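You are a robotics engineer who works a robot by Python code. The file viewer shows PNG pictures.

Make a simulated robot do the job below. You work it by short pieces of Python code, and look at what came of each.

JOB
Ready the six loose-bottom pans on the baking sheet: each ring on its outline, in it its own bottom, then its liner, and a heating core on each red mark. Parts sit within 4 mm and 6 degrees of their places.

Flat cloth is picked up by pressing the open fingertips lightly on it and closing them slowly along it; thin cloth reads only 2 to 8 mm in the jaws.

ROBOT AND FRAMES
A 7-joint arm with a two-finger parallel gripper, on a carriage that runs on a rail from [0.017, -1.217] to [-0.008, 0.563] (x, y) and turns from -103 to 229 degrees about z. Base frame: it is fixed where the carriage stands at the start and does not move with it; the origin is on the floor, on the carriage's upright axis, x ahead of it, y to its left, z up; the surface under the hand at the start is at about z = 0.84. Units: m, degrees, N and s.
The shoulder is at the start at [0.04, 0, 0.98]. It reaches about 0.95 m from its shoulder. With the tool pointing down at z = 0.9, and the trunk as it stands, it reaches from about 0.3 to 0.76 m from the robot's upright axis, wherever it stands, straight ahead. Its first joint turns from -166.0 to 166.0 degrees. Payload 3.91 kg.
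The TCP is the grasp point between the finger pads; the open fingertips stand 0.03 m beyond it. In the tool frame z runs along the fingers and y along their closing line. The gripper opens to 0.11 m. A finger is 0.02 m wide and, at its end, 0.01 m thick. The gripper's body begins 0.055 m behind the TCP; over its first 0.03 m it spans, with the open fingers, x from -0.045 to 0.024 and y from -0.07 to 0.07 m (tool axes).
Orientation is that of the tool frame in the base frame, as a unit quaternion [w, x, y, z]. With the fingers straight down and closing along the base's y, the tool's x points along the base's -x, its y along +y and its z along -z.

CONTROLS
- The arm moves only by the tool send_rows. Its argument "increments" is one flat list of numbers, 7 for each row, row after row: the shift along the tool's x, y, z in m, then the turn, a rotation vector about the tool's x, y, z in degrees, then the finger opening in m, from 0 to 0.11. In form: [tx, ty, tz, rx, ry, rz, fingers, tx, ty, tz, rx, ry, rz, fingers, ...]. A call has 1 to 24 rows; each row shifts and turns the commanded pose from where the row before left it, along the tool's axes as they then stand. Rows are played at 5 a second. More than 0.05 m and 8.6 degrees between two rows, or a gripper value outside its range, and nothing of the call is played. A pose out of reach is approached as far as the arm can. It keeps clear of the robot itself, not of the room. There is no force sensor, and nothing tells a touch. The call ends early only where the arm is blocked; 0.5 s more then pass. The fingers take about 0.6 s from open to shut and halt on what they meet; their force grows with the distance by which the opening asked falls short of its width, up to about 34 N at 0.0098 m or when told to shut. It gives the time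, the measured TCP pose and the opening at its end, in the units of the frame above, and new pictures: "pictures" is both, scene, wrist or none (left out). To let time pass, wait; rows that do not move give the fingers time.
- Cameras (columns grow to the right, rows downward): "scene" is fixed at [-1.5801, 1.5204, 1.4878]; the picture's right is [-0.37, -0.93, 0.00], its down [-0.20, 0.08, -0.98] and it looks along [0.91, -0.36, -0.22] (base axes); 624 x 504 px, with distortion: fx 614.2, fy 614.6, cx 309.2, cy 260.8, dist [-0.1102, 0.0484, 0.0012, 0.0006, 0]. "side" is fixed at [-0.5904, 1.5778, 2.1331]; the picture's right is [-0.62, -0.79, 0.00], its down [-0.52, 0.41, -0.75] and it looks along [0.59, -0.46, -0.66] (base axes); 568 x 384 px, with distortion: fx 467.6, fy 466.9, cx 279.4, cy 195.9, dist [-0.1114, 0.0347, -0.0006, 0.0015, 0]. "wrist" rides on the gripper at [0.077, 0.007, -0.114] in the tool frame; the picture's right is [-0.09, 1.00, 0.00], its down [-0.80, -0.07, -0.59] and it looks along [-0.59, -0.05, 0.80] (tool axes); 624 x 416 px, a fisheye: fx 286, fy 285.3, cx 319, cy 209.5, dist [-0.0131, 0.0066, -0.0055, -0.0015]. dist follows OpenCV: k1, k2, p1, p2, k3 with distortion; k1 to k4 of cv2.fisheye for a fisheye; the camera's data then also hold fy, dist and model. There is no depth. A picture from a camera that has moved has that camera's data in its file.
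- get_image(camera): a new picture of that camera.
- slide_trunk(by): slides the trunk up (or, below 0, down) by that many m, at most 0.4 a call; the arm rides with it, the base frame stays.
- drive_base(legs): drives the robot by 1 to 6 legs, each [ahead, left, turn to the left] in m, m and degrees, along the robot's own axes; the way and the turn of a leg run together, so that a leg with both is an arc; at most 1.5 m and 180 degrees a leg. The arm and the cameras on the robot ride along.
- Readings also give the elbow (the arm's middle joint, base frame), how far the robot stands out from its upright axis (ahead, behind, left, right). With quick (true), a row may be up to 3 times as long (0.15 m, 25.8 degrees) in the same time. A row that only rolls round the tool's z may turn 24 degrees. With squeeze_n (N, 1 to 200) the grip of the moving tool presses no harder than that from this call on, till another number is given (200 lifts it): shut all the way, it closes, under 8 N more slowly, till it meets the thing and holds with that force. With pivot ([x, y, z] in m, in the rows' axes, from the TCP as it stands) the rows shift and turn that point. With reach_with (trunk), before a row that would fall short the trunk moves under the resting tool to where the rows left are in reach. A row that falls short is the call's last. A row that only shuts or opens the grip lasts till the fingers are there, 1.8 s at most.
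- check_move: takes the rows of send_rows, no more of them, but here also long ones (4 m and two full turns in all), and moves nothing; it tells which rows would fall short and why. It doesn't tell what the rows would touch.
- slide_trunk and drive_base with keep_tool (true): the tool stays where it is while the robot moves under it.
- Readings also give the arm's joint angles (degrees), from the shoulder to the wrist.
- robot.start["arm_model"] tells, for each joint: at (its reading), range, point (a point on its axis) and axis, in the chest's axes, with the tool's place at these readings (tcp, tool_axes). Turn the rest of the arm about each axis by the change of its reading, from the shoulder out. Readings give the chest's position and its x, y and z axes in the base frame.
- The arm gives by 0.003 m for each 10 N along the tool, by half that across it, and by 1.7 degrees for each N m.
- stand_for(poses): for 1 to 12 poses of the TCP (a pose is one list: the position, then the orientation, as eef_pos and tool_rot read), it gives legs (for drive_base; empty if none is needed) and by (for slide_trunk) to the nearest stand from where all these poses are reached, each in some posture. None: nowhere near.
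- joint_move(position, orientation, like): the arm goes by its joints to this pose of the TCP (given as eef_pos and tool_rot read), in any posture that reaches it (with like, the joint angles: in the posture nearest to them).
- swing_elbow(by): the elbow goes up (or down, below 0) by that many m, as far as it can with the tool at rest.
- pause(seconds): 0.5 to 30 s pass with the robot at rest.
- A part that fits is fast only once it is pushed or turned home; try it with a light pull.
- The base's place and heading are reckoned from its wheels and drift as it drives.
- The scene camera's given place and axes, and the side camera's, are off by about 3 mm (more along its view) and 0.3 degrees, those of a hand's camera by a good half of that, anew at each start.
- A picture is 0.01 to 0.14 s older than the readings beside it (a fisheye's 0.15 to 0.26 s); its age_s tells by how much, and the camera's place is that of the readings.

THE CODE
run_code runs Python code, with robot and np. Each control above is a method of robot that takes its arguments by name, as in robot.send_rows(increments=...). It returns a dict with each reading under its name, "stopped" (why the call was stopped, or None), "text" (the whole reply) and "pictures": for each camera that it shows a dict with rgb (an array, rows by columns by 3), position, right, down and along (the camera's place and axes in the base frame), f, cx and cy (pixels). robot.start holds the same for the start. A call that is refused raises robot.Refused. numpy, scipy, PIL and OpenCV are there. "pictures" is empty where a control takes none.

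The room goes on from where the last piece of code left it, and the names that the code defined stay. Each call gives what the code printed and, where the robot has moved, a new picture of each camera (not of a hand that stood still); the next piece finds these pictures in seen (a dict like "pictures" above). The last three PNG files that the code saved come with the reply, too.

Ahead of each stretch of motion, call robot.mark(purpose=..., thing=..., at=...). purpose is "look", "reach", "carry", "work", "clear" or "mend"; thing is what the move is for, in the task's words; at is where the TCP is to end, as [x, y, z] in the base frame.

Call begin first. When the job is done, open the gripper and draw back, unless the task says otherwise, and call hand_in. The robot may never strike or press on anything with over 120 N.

Request:
begin()

```text
The code runs in /workdir/runs/start0.
time: 0.0
eef_pos: [0.3024, 0.2601, 1.1638]
tool_rot: [0.0, 0.0, 1.0, -0.001]
opening: 0.11
joint angles: [-54.5, -4.7, -9.0, 99.6, -0.7, 85.1, 45.6]
elbow: [0.0495, 0.0019, 1.364]
trunk travel left (down, up): [-0.425, 0.165]
robot x, y, heading: [-0.0008, 0.0009, 0.1]
stands out: [0.357, 0.209, 0.774, 1.429]
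chest position: [-0.0006, -0.001, 0.9802]
chest axes: [[1.0, 0.0, 0.0], [0.0, 1.0, 0.0], [0.0, 0.0, 1.0]]
at 0 s; pictures: scene, wrist, side
```

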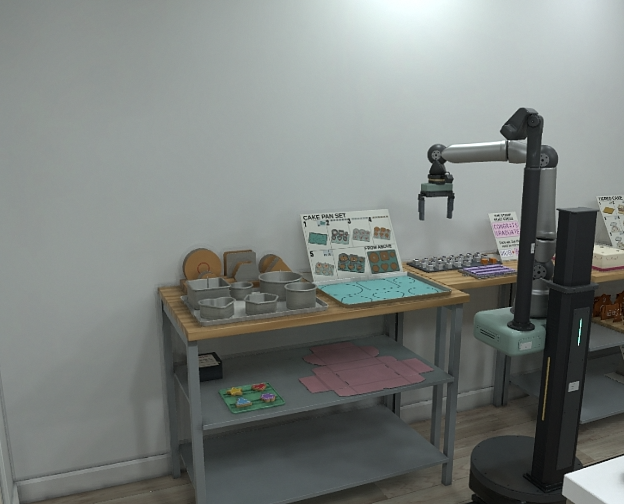

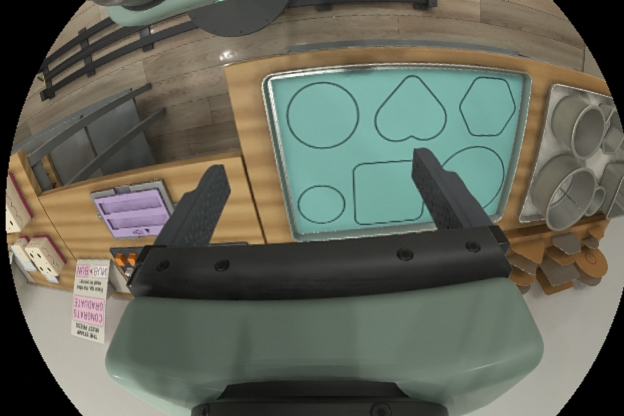

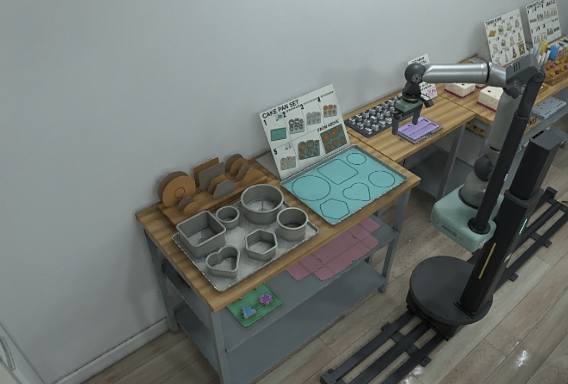

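```python
import cv2, pprint
from PIL import Image
print(robot.start.keys())
for k,v in robot.start.items():
    if k!='pictures': print(k, v)
for k,v in robot.start['pictures'].items():
    print(k, {a:(b if a!='rgb' else b.shape) for a,b in v.items()})
def crop(pic, box, s, name):
    im = pic['rgb'] if isinstance(pic,dict) else pic
    x0,y0,x1,y1=box
    c=cv2.resize(np.ascontiguousarray(im[y0:y1,x0:x1]),None,fx=s,fy=s,interpolation=cv2.INTER_CUBIC)
    Image.fromarray(c).save(name)
P=robot.start['pictures']
crop(P['scene'],(160,190,480,350),4,'a.png')
crop(P['side'],(130,70,430,320),4,'b.png')
crop(P['wrist'],(230,30,624,310),3,'c.png')
```

```text
dict_keys(['stopped', 'text', 'time', 'eef_pos', 'tool_rot', 'opening', 'joint angles', 'elbow', 'trunk travel left (down, up)', 'robot x, y, heading', 'stands out', 'chest position', 'chest axes', 'pictures', 'arm_model'])
stopped None
text time: 0.0
eef_pos: [0.3024, 0.2601, 1.1638]
tool_rot: [0.0, 0.0, 1.0, -0.001]
opening: 0.11
joint angles: [-54.5, -4.7, -9.0, 99.6, -0.7, 85.1, 45.6]
elbow: [0.0495, 0.0019, 1.364]
trunk travel left (down, up): [-0.425, 0.165]
robot x, y, heading: [-0.0008, 0.0009, 0.1]
stands out: [0.357, 0.209, 0.774, 1.429]
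chest position: [-0.0006, -0.001, 0.9802]
chest axes: [[1.0, 0.0, 0.0], [0.0, 1.0, 0.0], [0.0, 0.0, 1.0]]
time 0.0
eef_pos [0.3024, 0.2601, 1.1638]
tool_rot [0.0, 0.0, 1.0, -0.001]
opening 0.11
joint angles [-54.5, -4.7, -9.0, 99.6, -0.7, 85.1, 45.6]
elbow [0.0495, 0.0019, 1.364]
trunk travel left (down, up) [-0.425, 0.165]
robot x, y, heading [-0.0008, 0.0009, 0.1]
stands out [0.357, 0.209, 0.774, 1.429]
chest position [-0.0006, -0.001, 0.9802]
chest axes [[1.0, 0.0, 0.0], [0.0, 1.0, 0.0], [0.0, 0.0, 1.0]]
arm_model {'at': [-54.53, -4.69, -8.96, 99.55, -0.72, 85.05, 45.61], 'range': [[-164.0, 164.0], [-84.0, 118.0], [-147.0, 147.0], [2.0, 147.0], [-164.0, 164.0], [-115.0, 115.0], [-172.0, 172.0]], 'point': [[0.04, 0.0, -0.16], [0.04, 0.0, 0.0], [0.0346, -0.0076, 0.1136], [0.0484, 0.0016, 0.3818], [0.1312, 0.0857, 0.4096], [0.3017, 0.2601, 0.3886], [0.3017, 0.2601, 0.3186]], 'axis': [[0.0, 0.0, -1.0], [-0.8144, 0.5803, 0.0], [-0.0474, -0.0666, 0.9967], [-0.7143, 0.6997, 0.0127], [0.6964, 0.7125, -0.0858], [-0.7152, 0.699, 0.0003], [0.0001, 0.0005, -1.0]], 'slides': [False, False, False, False, False, False, False], 'tcp': [0.3017, 0.2602, 0.1836], 'tool_axes': [[-1.0, -0.0008, -0.0001], [-0.0008, 1.0, 0.0005], [0.0001, 0.0005, -1.0]]}
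scene {'position': array([-1.5801,  1.5204,  1.4878]), 'right': array([-0.3736, -0.9276,  0.    ]), 'down': array([-0.2033,  0.0819, -0.9757]), 'along': array([ 0.905 , -0.3645, -0.2192]), 'f': 614.2, 'cx': 309.2, 'cy': 260.8, 'fy': 614.6, 'dist': array([-0.1102,  0.0484,  0.0012,  0.0006,  0.    ]), 'model': 'radial', 'age_s': 0.044, 'rgb': (504, 624, 3)}
wrist {'position': array([0.2253, 0.2675, 1.2786]), 'right': array([8.700e-02, 9.962e-01, 3.000e-04]), 'down': array([ 0.8018, -0.0701,  0.5935]), 'along': array([ 0.5912, -0.0514, -0.8048]), 'f': 286.0, 'cx': 319.0, 'cy': 209.5, 'fy': 285.3, 'dist': array([-0.0131,  0.0066, -0.0055, -0.0015]), 'model': 'fisheye', 'age_s': 0.253, 'rgb': (416, 624, 3)}
side {'position': array([-0.5904,  1.5778,  2.1331]), 'right': array([-0.619 , -0.7854,  0.    ]), 'down': array([-0.5205,  0.4102, -0.7489]), 'along': array([ 0.5882, -0.4635, -0.6627]), 'f': 467.6, 'cx': 279.4, 'cy': 195.9, 'fy': 466.9, 'dist': array([-0.1114,  0.0347, -0.0006,  0.0015,  0.    ]), 'model': 'radial', 'age_s': 0.021, 'rgb': (384, 568, 3)}
at 0 s; pictures: a.png, b.png, c.png
```

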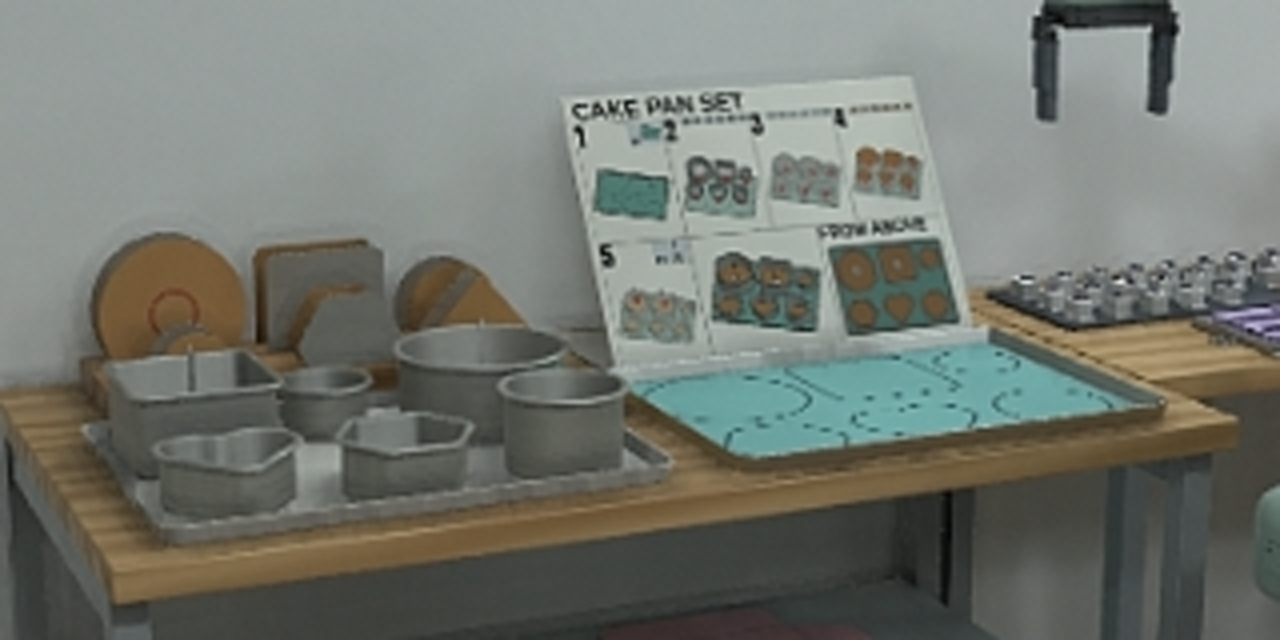

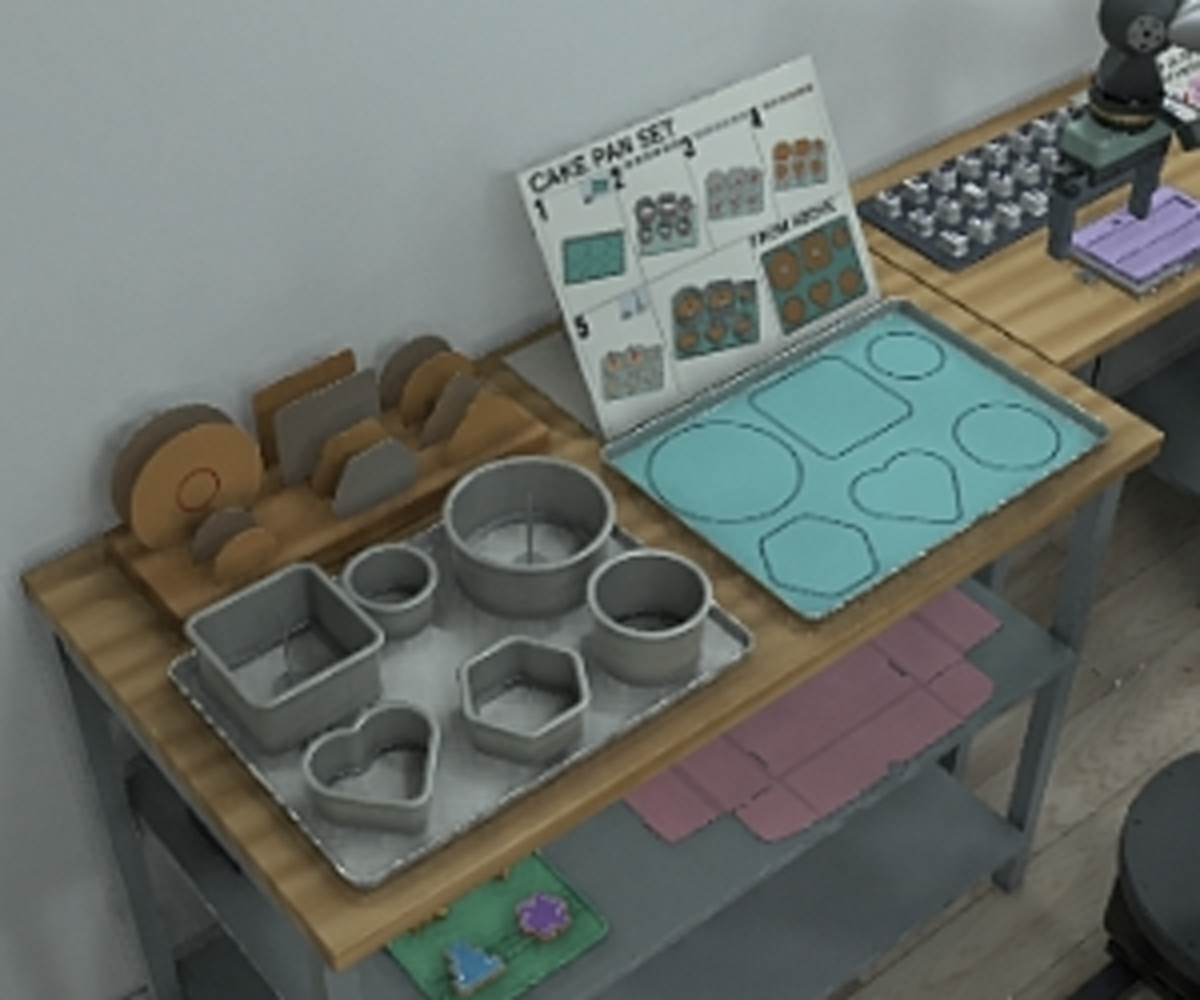

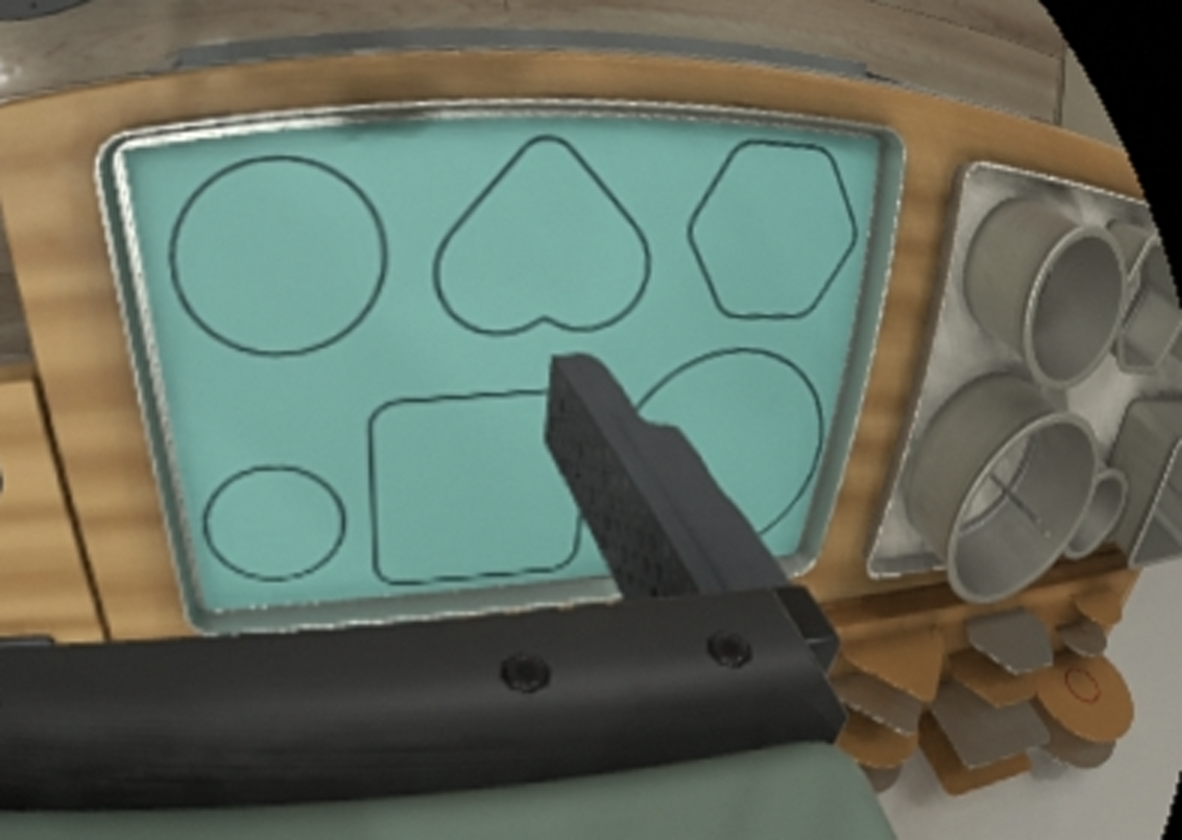

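```python
def camR(p): 
    R=np.array([p['right'],p['down'],p['along']],float)
    u,s,vt=np.linalg.svd(R); return u@vt
def proj(p,X):
    X=np.asarray(X,float); sh=X.shape[:-1]; X=X.reshape(-1,3)
    c=(X-p['position'])@camR(p).T
    d=p['dist']
    if p['model']=='fisheye':
        r=np.hypot(c[:,0],c[:,1]); th=np.arctan2(r,c[:,2])
        td=th*(1+d[0]*th**2+d[1]*th**4+d[2]*th**6+d[3]*th**8)
        x=c[:,0]/np.maximum(r,1e-12)*td; y=c[:,1]/np.maximum(r,1e-12)*td
    else:
        a=c[:,0]/c[:,2]; b=c[:,1]/c[:,2]; r2=a*a+b*b
        k=1+d[0]*r2+d[1]*r2**2+d[4]*r2**3
        x=a*k+2*d[2]*a*b+d[3]*(r2+2*a*a); y=b*k+d[2]*(r2+2*b*b)+2*d[3]*a*b
    return np.stack([p['f']*x+p['cx'],p['fy']*y+p['cy']],-1).reshape(*sh,2)
def ray(p,uv):
    uv=np.asarray(uv,float); sh=uv.shape[:-1]; uv=uv.reshape(-1,2)
    x=(uv[:,0]-p['cx'])/p['f']; y=(uv[:,1]-p['cy'])/p['fy']; d=p['dist']
    if p['model']=='fisheye':
        td=np.hypot(x,y); th=td.copy()
        for i in range(20):
            f=th*(1+d[0]*th**2+d[1]*th**4+d[2]*th**6+d[3]*th**8)-td
            df=1+3*d[0]*th**2+5*d[1]*th**4+7*d[2]*th**6+9*d[3]*th**8
            th-=f/df
        c=np.stack([x/np.maximum(td,1e-12)*np.sin(th),y/np.maximum(td,1e-12)*np.sin(th),np.cos(th)],-1)
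    else:
        a=x.copy(); b=y.copy()
        for i in range(30):
            r2=a*a+b*b;k=1+d[0]*r2+d[1]*r2**2+d[4]*r2**3
            a,b=(x-2*d[2]*a*b-d[3]*(r2+2*a*a))/k,(y-d[2]*(r2+2*b*b)-2*d[3]*a*b)/k
        c=np.stack([a,b,np.ones_like(a)],-1); c/=np.linalg.norm(c,axis=1)[:,None]
    return (c@camR(p)).reshape(*sh,3)
def onz(p,uv,z):
    r=ray(p,uv); t=(z-p['position'][2])/r[...,2]
    return p['position']+r*t[...,None]
def tri(obs):
    A=np.zeros((3,3));b=np.zeros(3)
    for p,uv in obs:
        r=ray(p,uv); M=np.eye(3)-np.outer(r,r); A+=M;b+=M@p['position']
    X=np.linalg.solve(A,b)
    return X,[np.round(proj(p,X)-uv,1) for p,uv in obs]
def topview(p,z,xr,yr,res=0.001,name=None,grid=0.05):
    # image up = +x, left = +y
    xs=np.arange(xr[1],xr[0],-res); ys=np.arange(yr[1],yr[0],-res)
    X,Y=np.meshgrid(xs,ys,indexing='ij')
    uv=proj(p,np.stack([X,Y,np.full_like(X,z)],-1)).astype(np.float32)
    im=cv2.remap(np.ascontiguousarray(p['rgb']),uv[...,0],uv[...,1],cv2.INTER_CUBIC)
    if grid:
        for x in np.arange(np.ceil(xr[0]/grid)*grid,xr[1],grid):
            r=int(round((xr[1]-x)/res)); cv2.line(im,(0,r),(8,r),(255,255,0),1); cv2.putText(im,'%.2f'%x,(10,r+4),0,0.4,(255,255,0),1)
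            for y in np.arange(np.ceil(yr[0]/grid)*grid,yr[1],grid):
                c=int(round((yr[1]-y)/res)); cv2.circle(im,(c,r),1,(255,0,0),-1)
        for y in np.arange(np.ceil(yr[0]/grid)*grid,yr[1],grid):
            c=int(round((yr[1]-y)/res)); cv2.line(im,(c,0),(c,8),(255,255,0),1); cv2.putText(im,'%.2f'%y,(c-15,20),0,0.4,(255,255,0),1)
    if name: Image.fromarray(im).save(name)
    return im
P0=P
topview(P['side'],0.845,(0.2,0.95),(0.1,1.4),name='a.png')
topview(P['wrist'],0.845,(0.2,0.95),(0.1,1.4),name='b.png')
crop(P['scene'],(295,205,410,290),10,'c.png')
```

```text
at 0 s; pictures: a.png, b.png, c.png
```

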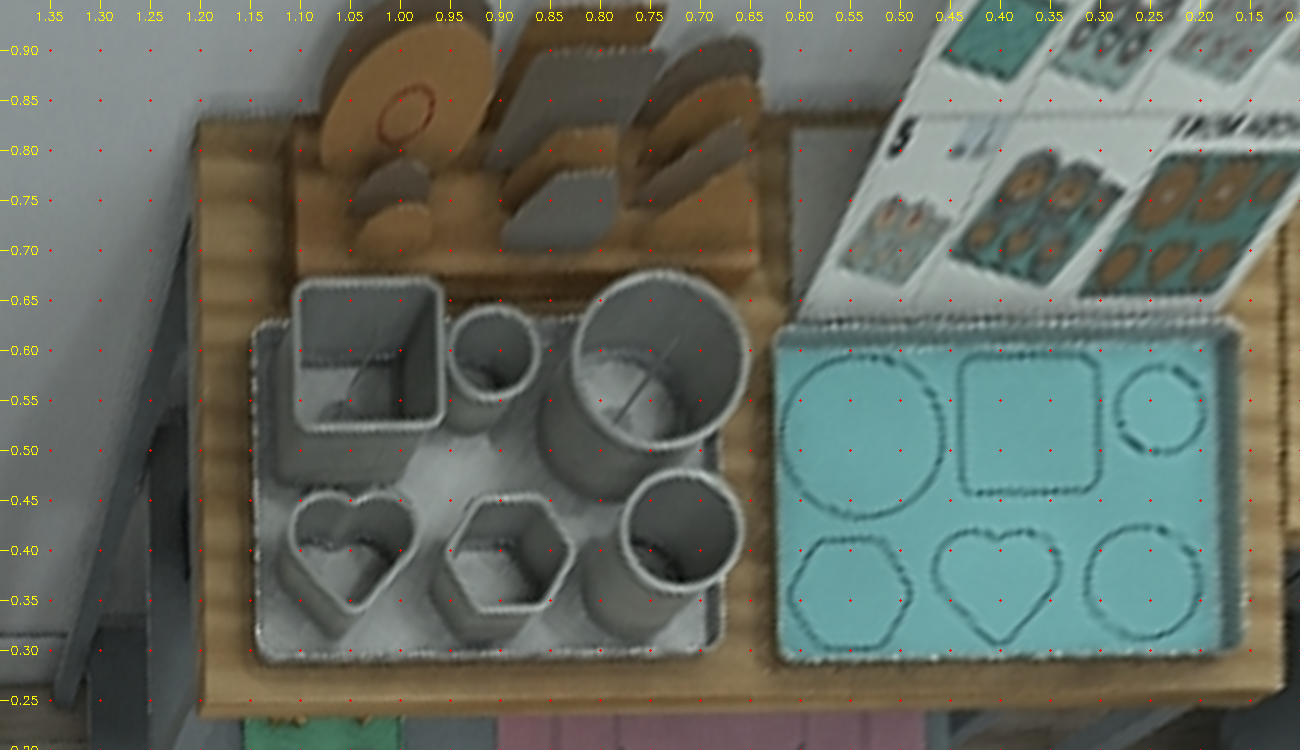

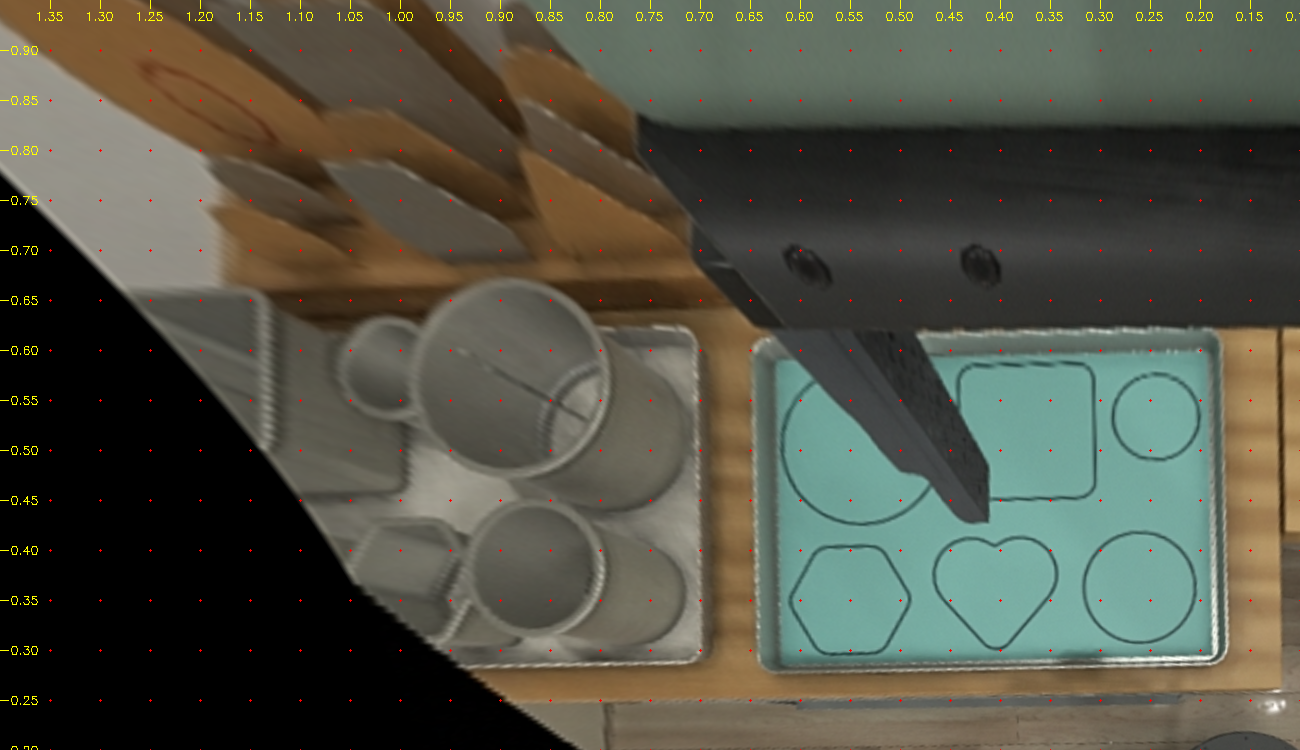

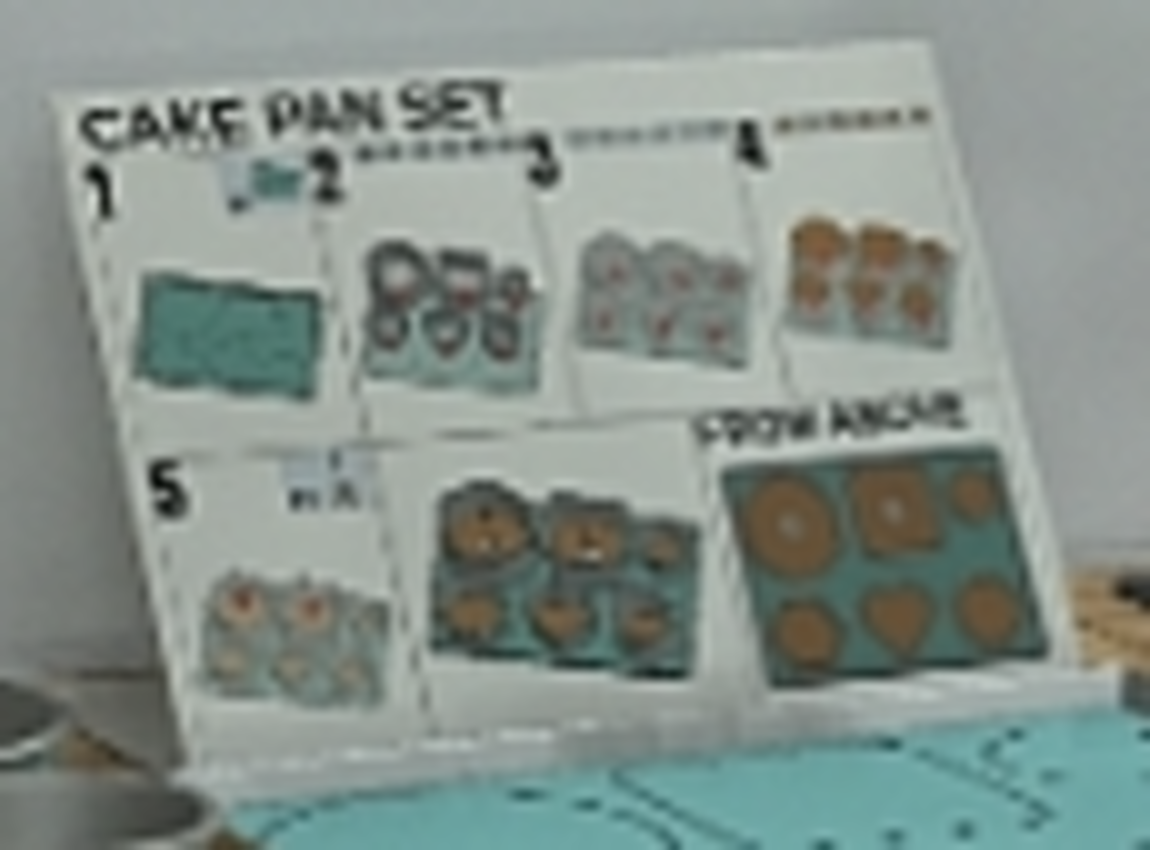

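```python
import time
def avgpic(cam,n=6):
    ims=[]
    for i in range(n):
        r=robot.get_image(camera=cam); p=r['pictures'][cam]; ims.append(p['rgb'].astype(np.float32))
    p=dict(p); p['sd']=np.std(ims,0).mean(); p['rgb']=np.clip(np.mean(ims,0)+0.5,0,255).astype(np.uint8); return p
S0=avgpic('scene'); D0=avgpic('side'); W0=avgpic('wrist')
print(S0['sd'],D0['sd'],W0['sd'],W0['position'])
def zoom(pic,box,s,name,tick=10,gain=1.0,pts=None,lines=None):
    im = pic['rgb'] if isinstance(pic,dict) else pic
    x0,y0,x1,y1=box
    c=cv2.resize(np.ascontiguousarray(im[y0:y1,x0:x1]),None,fx=s,fy=s,interpolation=cv2.INTER_CUBIC)
    c=np.clip(c.astype(np.float32)*gain,0,255).astype(np.uint8)
    T=lambda u,v:(int(round((u-x0+0.5)*s-0.5)),int(round((v-y0+0.5)*s-0.5)))
    if tick:
        for u in range((x0//tick+1)*tick,x1,tick):
            a=T(u,0)[0]; cv2.line(c,(a,0),(a,8),(255,255,0),1); cv2.putText(c,str(u),(a-12,20),0,0.4,(255,255,0),1)
        for v in range((y0//tick+1)*tick,y1,tick):
            b=T(0,v)[1]; cv2.line(c,(0,b),(8,b),(255,255,0),1); cv2.putText(c,str(v),(10,b+4),0,0.4,(255,255,0),1)
    if pts is not None:
        for u,v in np.reshape(pts,(-1,2)): cv2.circle(c,T(u,v),1,(255,0,0),-1)
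    if name: Image.fromarray(c).save(name)
    return c
zoom(S0,(170,235,335,335),8,'a.png',gain=1.3)
zoom(D0,(145,145,295,235),9,'b.png',gain=1.4)
zoom(D0,(165,175,330,300),8,'c.png',gain=1.3)
```

```text
0.6974972 0.66315776 3.9273672 [0.2253 0.2675 1.2786]
at 0 s; pictures: a.png, b.png, c.png
```

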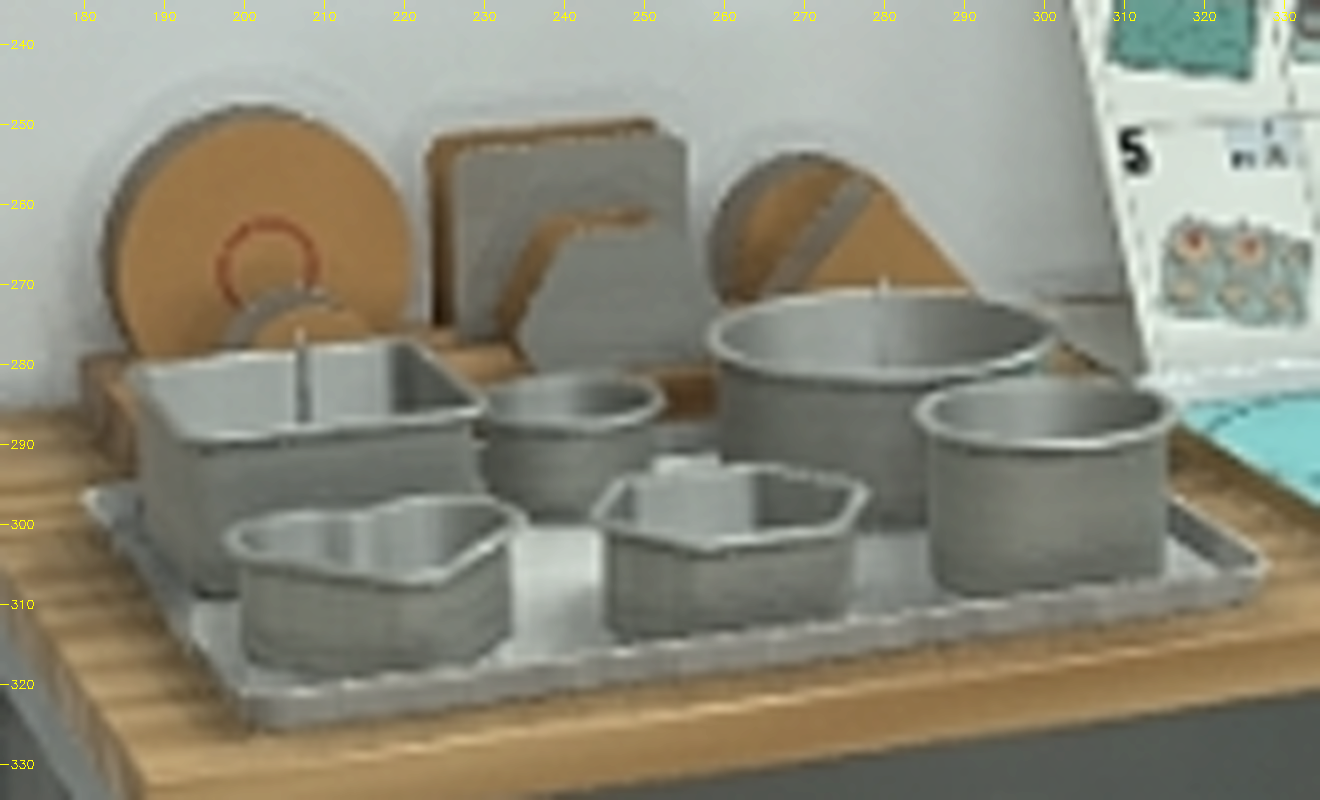

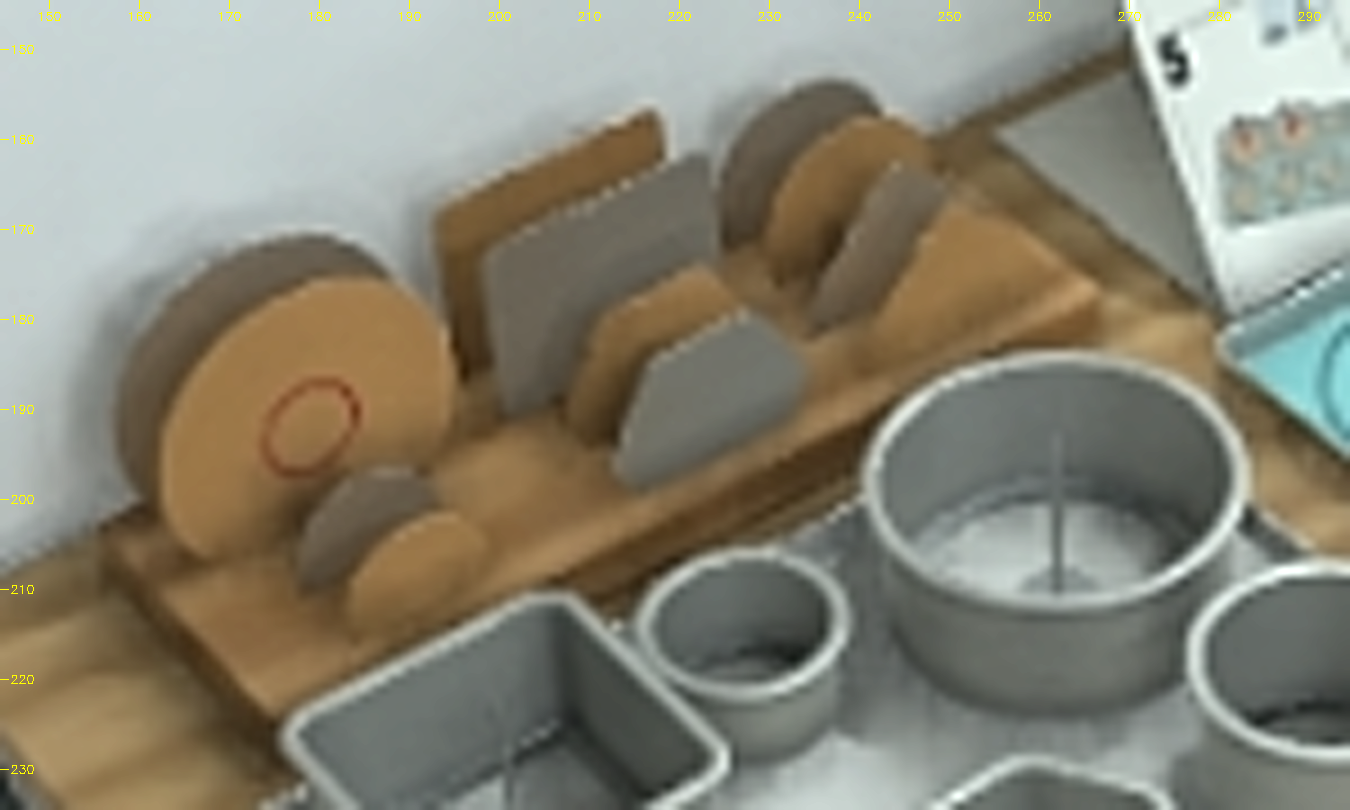

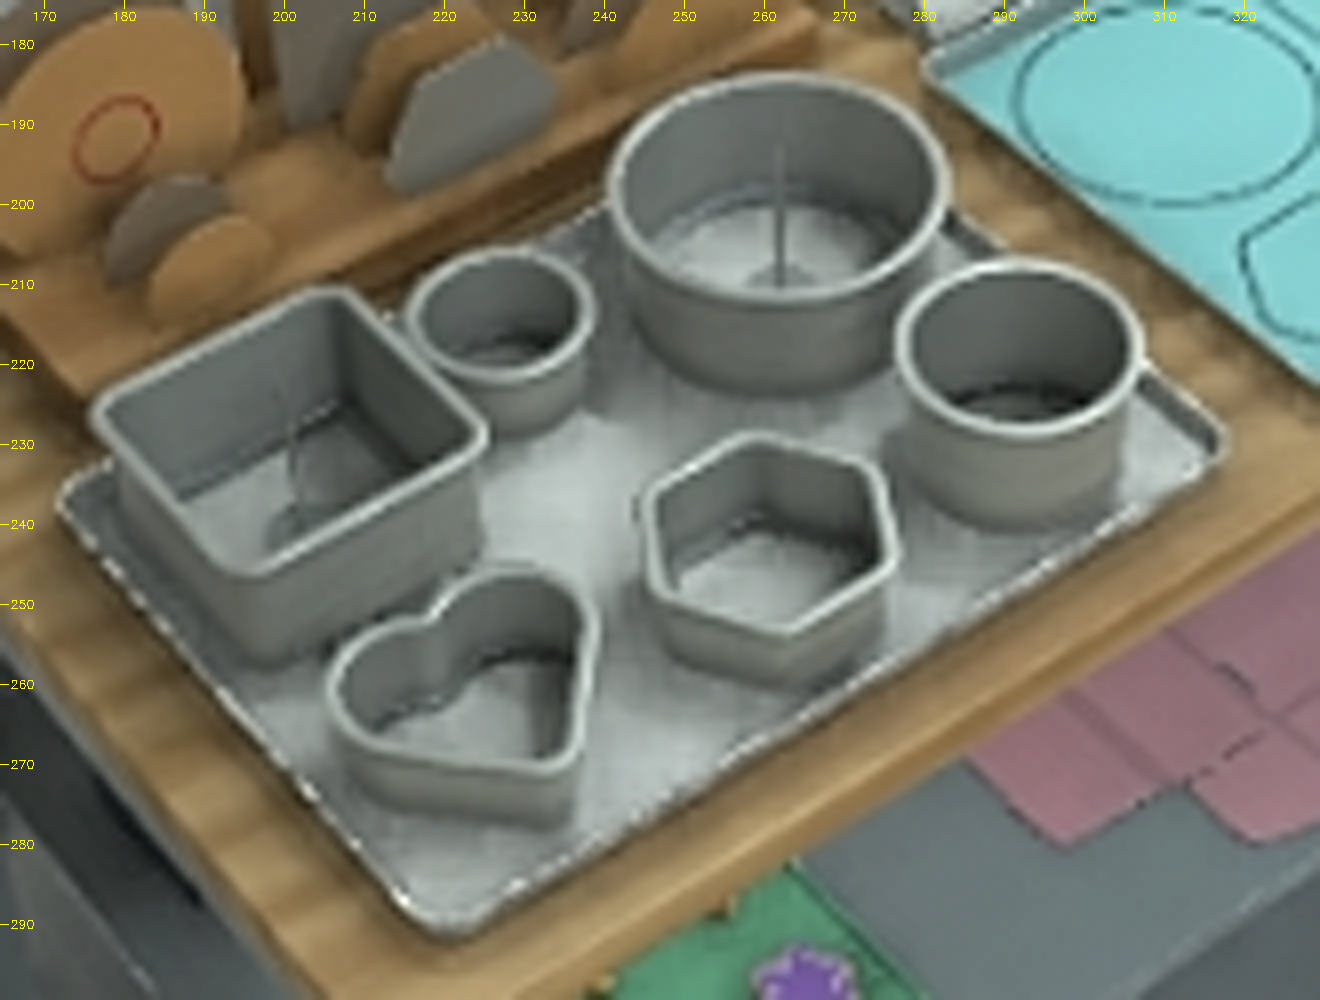

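```python
np.set_printoptions(precision=4,suppress=True,linewidth=160)
F={'core big':[(S0,(280,270)),(D0,(262,192.5)),(W0,(578.7,207.7))],
'core sq':[(S0,(207,276.5)),(D0,(199.5,221))],
'red':[(S0,(203,268)),(D0,(179,192)),(W0,(590.3,258))],
'sq bottom TL':[(S0,(226.3,253.3)),(D0,(198.3,173))],
'sq bottom TR':[(S0,(255,251.3)),(D0,(223,161))],
'sq liner TL':[(S0,(222.8,251.7)),(D0,(192.7,168.3))],
'sq liner TR':[(S0,(251.5,249.3)),(D0,(217.7,156.3))],
'hex bottom TL':[(S0,(240.5,263.3)),(D0,(217,184))],
'hex bottom TR':[(S0,(253,262)),(D0,(227.5,179))],
'heart liner tip':[(S0,(279.3,258)),(D0,(251,167))],
'rack back L':[(S0,(179.7,279)),(D0,(156,204.5))],
'hexring v1':[(S0,(258,302.5)),(D0,(262.5,253))],
'heart ring tip':[(S0,(224,306.5)),(D0,(235.5,270))],
'sq ring FL':[(S0,(194,289.5)),(D0,(194.5,246))],
'tray FL':[(S0,(201,321.5)),(D0,(219,290.5))],
}
for k,o in F.items(): print(k,*tri(o))
zoom(W0,(490,70,624,305),5,'a.png',gain=1.3)
zoom(W0,(255,55,540,250),4,'b.png',gain=1.1)
```

```text
core big [0.5177 0.7895 0.9482] [array([0.8, 1.6]), array([0.1, 0.1]), array([1.7, 2.6])]
core sq [0.5274 1.0647 0.9533] [array([ 0.3, -0.1]), array([-0.3,  0.2])]
red [0.7411 1.0323 0.9272] [array([0.6, 1.8]), array([0.2, 0.4]), array([1.1, 2.5])]
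sq bottom TL [0.7303 0.9422 0.9878] [array([-0.2,  0.1]), array([ 0.1, -0.1])]
sq bottom TR [0.7386 0.8215 0.9849] [array([-0.1,  0. ]), array([ 0.1, -0.1])]
sq liner TL [0.771  0.9451 0.987 ] [array([ 0.1, -0. ]), array([-0.1,  0.1])]
sq liner TR [0.7771 0.8235 0.9864] [array([ 0.2, -0.1]), array([-0.1,  0.1])]
hex bottom TL [0.6569 0.9052 0.9601] [array([-0.,  0.]), array([ 0., -0.])]
hex bottom TR [0.6564 0.8556 0.9609] [array([-0.2,  0.1]), array([ 0.2, -0.1])]
heart liner tip [0.6513 0.7469 0.9699] [array([ 0.4, -0.2]), array([-0.3,  0.2])]
rack back L [0.7755 1.1231 0.8899] [array([-0.3,  0.1]), array([ 0.3, -0.2])]
hexring v1 [0.2996 0.949  0.9054] [array([-0.7,  0.3]), array([ 0.6, -0.4])]
heart ring tip [0.2939 1.0666 0.9063] [array([-0.8,  0.3]), array([ 0.7, -0.4])]
sq ring FL [0.4538 1.1301 0.9297] [array([-0.4,  0.1]), array([ 0.3, -0.2])]
tray FL [0.2817 1.1457 0.8689] [array([-0.5,  0.2]), array([ 0.4, -0.3])]
at 0 s; pictures: a.png, b.png
```

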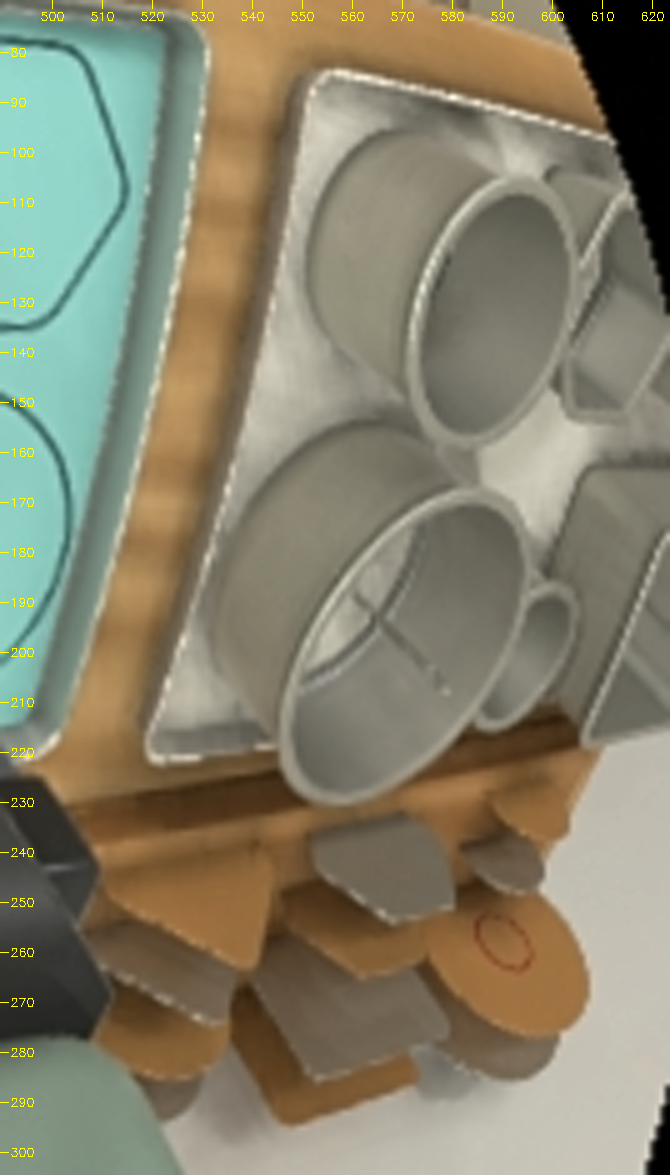

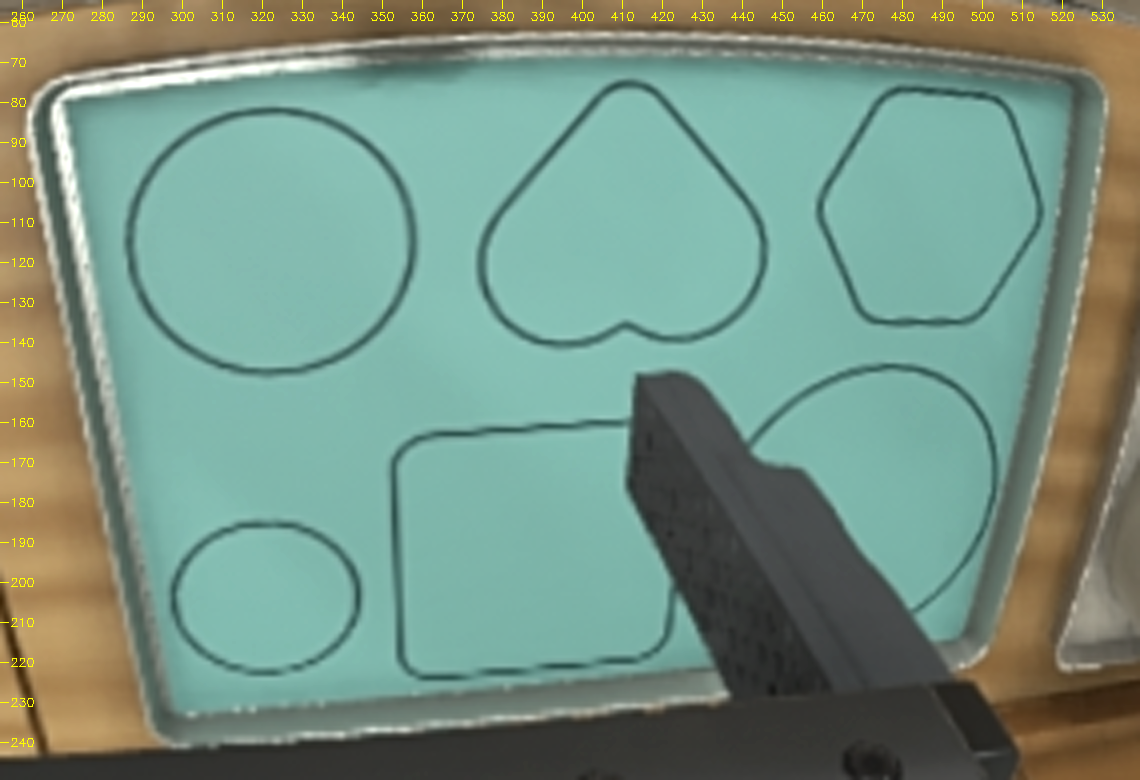

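```python
from scipy.spatial.transform import Rotation as Rot, Slerp
from scipy.optimize import least_squares
import shutil, os
print(shutil.which('gcc'),shutil.which('cc'),os.cpu_count())
AM=robot.start['arm_model']
AP=np.array(AM['point']);AA=np.array(AM['axis']);AA/=np.linalg.norm(AA,axis=1)[:,None];A0=np.array(AM['at']);ARNG=np.array(AM['range'])
AT=np.array(AM['tcp']);AR=Rot.from_matrix(np.array(AM['tool_axes']).T).as_matrix()
def rv(v): return Rot.from_rotvec(v).as_matrix()
def fk(q,full=False):
    R=np.eye(3);t=np.zeros(3);pts=[];axs=[]
    for i in range(7):
        pts.append(R@AP[i]+t);axs.append(R@AA[i])
        Ri=rv(AA[i]*np.radians(q[i]-A0[i])); t=R@(AP[i]-Ri@AP[i])+t; R=R@Ri
    if full: return R@AT+t,R@AR,np.array(pts),np.array(axs)
    return R@AT+t,R@AR
p,R,pts,axs=fk(np.zeros(7),True); print(p,R,pts,axs,sep='\n')
for e in [2,5,10,15,20,30]:
    p,R,pts,axs=fk([0,0,0,e,0,0,0],True); print(e,np.linalg.norm(pts[5]-pts[1]))
def q2R(q): return Rot.from_quat([q[1],q[2],q[3],q[0]]).as_matrix()
def R2q(R):
    q=Rot.from_matrix(R).as_quat(); return [float(q[3]),float(q[0]),float(q[1]),float(q[2])]
def tool(z,y):
    z=np.array(z,float);z/=np.linalg.norm(z);y=np.array(y,float);y-=z*(y@z);y/=np.linalg.norm(y);return np.array([np.cross(y,z),y,z]).T
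for name,pos,Rr in [('med back',[0.775,0.745,0.975],tool([0,0,-1],[1,0,0])),('med back tilt',[0.775,0.72,0.96],tool([0,1,-1],[1,0,0])),('large row3',[0.735,0.97,0.99],tool([0,1,-1],[1,0,0])),('large row4',[0.775,0.97,0.99],tool([0,1,-1],[1,0,0])),('sq ring',[0.52,1.0,0.93],tool([0,0,-1],[0,1,0]))]:
    try: print(name,robot.stand_for(poses=[list(pos)+R2q(Rr)])['text'])
    except robot.Refused as e: print(name,e)
```

```text
None None 2
[0.0401 0.0001 0.945 ]
[[ 1.      0.      0.0001]
 [-0.      1.      0.0001]
 [-0.0001 -0.0001  1.    ]]
[[ 0.04    0.     -0.16  ]
 [ 0.04    0.     -0.    ]
 [ 0.04   -0.      0.114 ]
 [ 0.0778 -0.      0.38  ]
 [ 0.04    0.      0.4952]
 [ 0.04    0.      0.74  ]
 [ 0.0401  0.      0.81  ]]
[[ 0.      0.     -1.    ]
 [ 0.      1.      0.    ]
 [ 0.     -0.      1.    ]
 [ 0.0001  1.     -0.    ]
 [ 0.0001  0.      1.    ]
 [ 0.      1.     -0.0001]
 [ 0.0001  0.0001  1.    ]]
2 0.7412249916914281
5 0.7426128837517956
10 0.7437955414217705
15 0.7435633578091083
20 0.7419167758415987
30 0.7343956738571921
med back legs: None
by: None
med back tilt legs: None
by: None
large row3 legs: None
by: None
large row4 legs: None
by: None
sq ring legs: [[-0.0079, 0.5673, 0.0]]
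by: 0.1
at 0 s; pictures: scene, wrist, side
```

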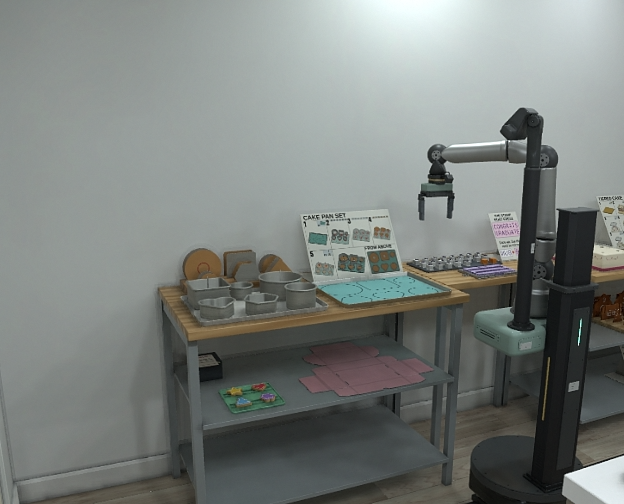

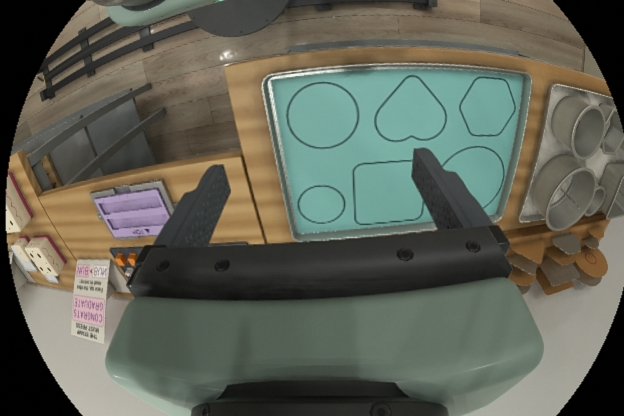

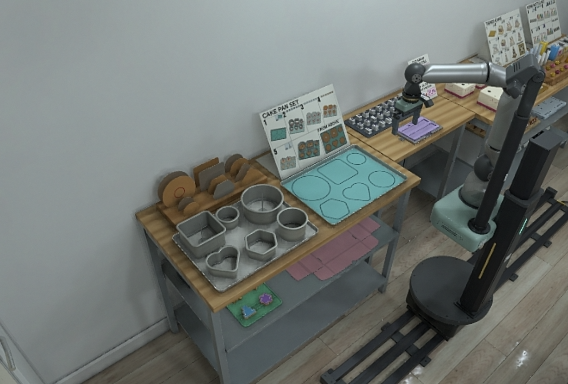

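```python
STATE={}
LOG=[]
def upd(r,verbose=True):
    STATE['p']=np.array(r['eef_pos']);STATE['R']=q2R(r['tool_rot']);STATE['open']=r['opening'];STATE['q']=np.array(r['joint angles']);STATE['r']=r
    STATE['chest']=np.array(r['chest position']);STATE['cax']=np.array(r['chest axes'])
    if verbose: print('t',r['time'],'p',STATE['p'],'quat',r['tool_rot'],'open',r['opening'],'q',r['joint angles'],'stopped',r['stopped'])
    return r
robot.mark(purpose='reach',thing='large round ring',at=[0.517,0.712,0.935])
r=upd(robot.drive_base(legs=[[-0.0066,0.562,0.0]]))
print(r['text'])
W1=avgpic('wrist',8)
zoom(W1,(0,0,624,416),2,'a.png',tick=50)
topview(W1,0.848,(0.2,0.95),(0.1,1.4),name='b.png')
```

```text
t 3.1 p [0.2918 0.8291 1.1639] quat [0.0, -0.006, 1.0, -0.001] open 0.11 q [-54.5, -4.7, -8.9, 99.5, -0.7, 85.1, 45.6] stopped None
time: 3.1
eef_pos: [0.2918, 0.8291, 1.1639]
tool_rot: [0.0, -0.006, 1.0, -0.001]
opening: 0.11
joint angles: [-54.5, -4.7, -8.9, 99.5, -0.7, 85.1, 45.6]
elbow: [0.04, 0.566, 1.3599]
trunk travel left (down, up): [-0.425, 0.165]
robot x, y, heading: [-0.0074, 0.5653, 0.5]
stands out: [0.357, 0.209, 0.331, 1.992]
chest position: [-0.0073, 0.5649, 0.9797]
chest axes: [[1.0, 0.0096, 0.0], [-0.0096, 1.0, -0.0005], [0.0, 0.0005, 1.0]]
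at 3 s; pictures: scene, wrist, side, a.png, b.png
```

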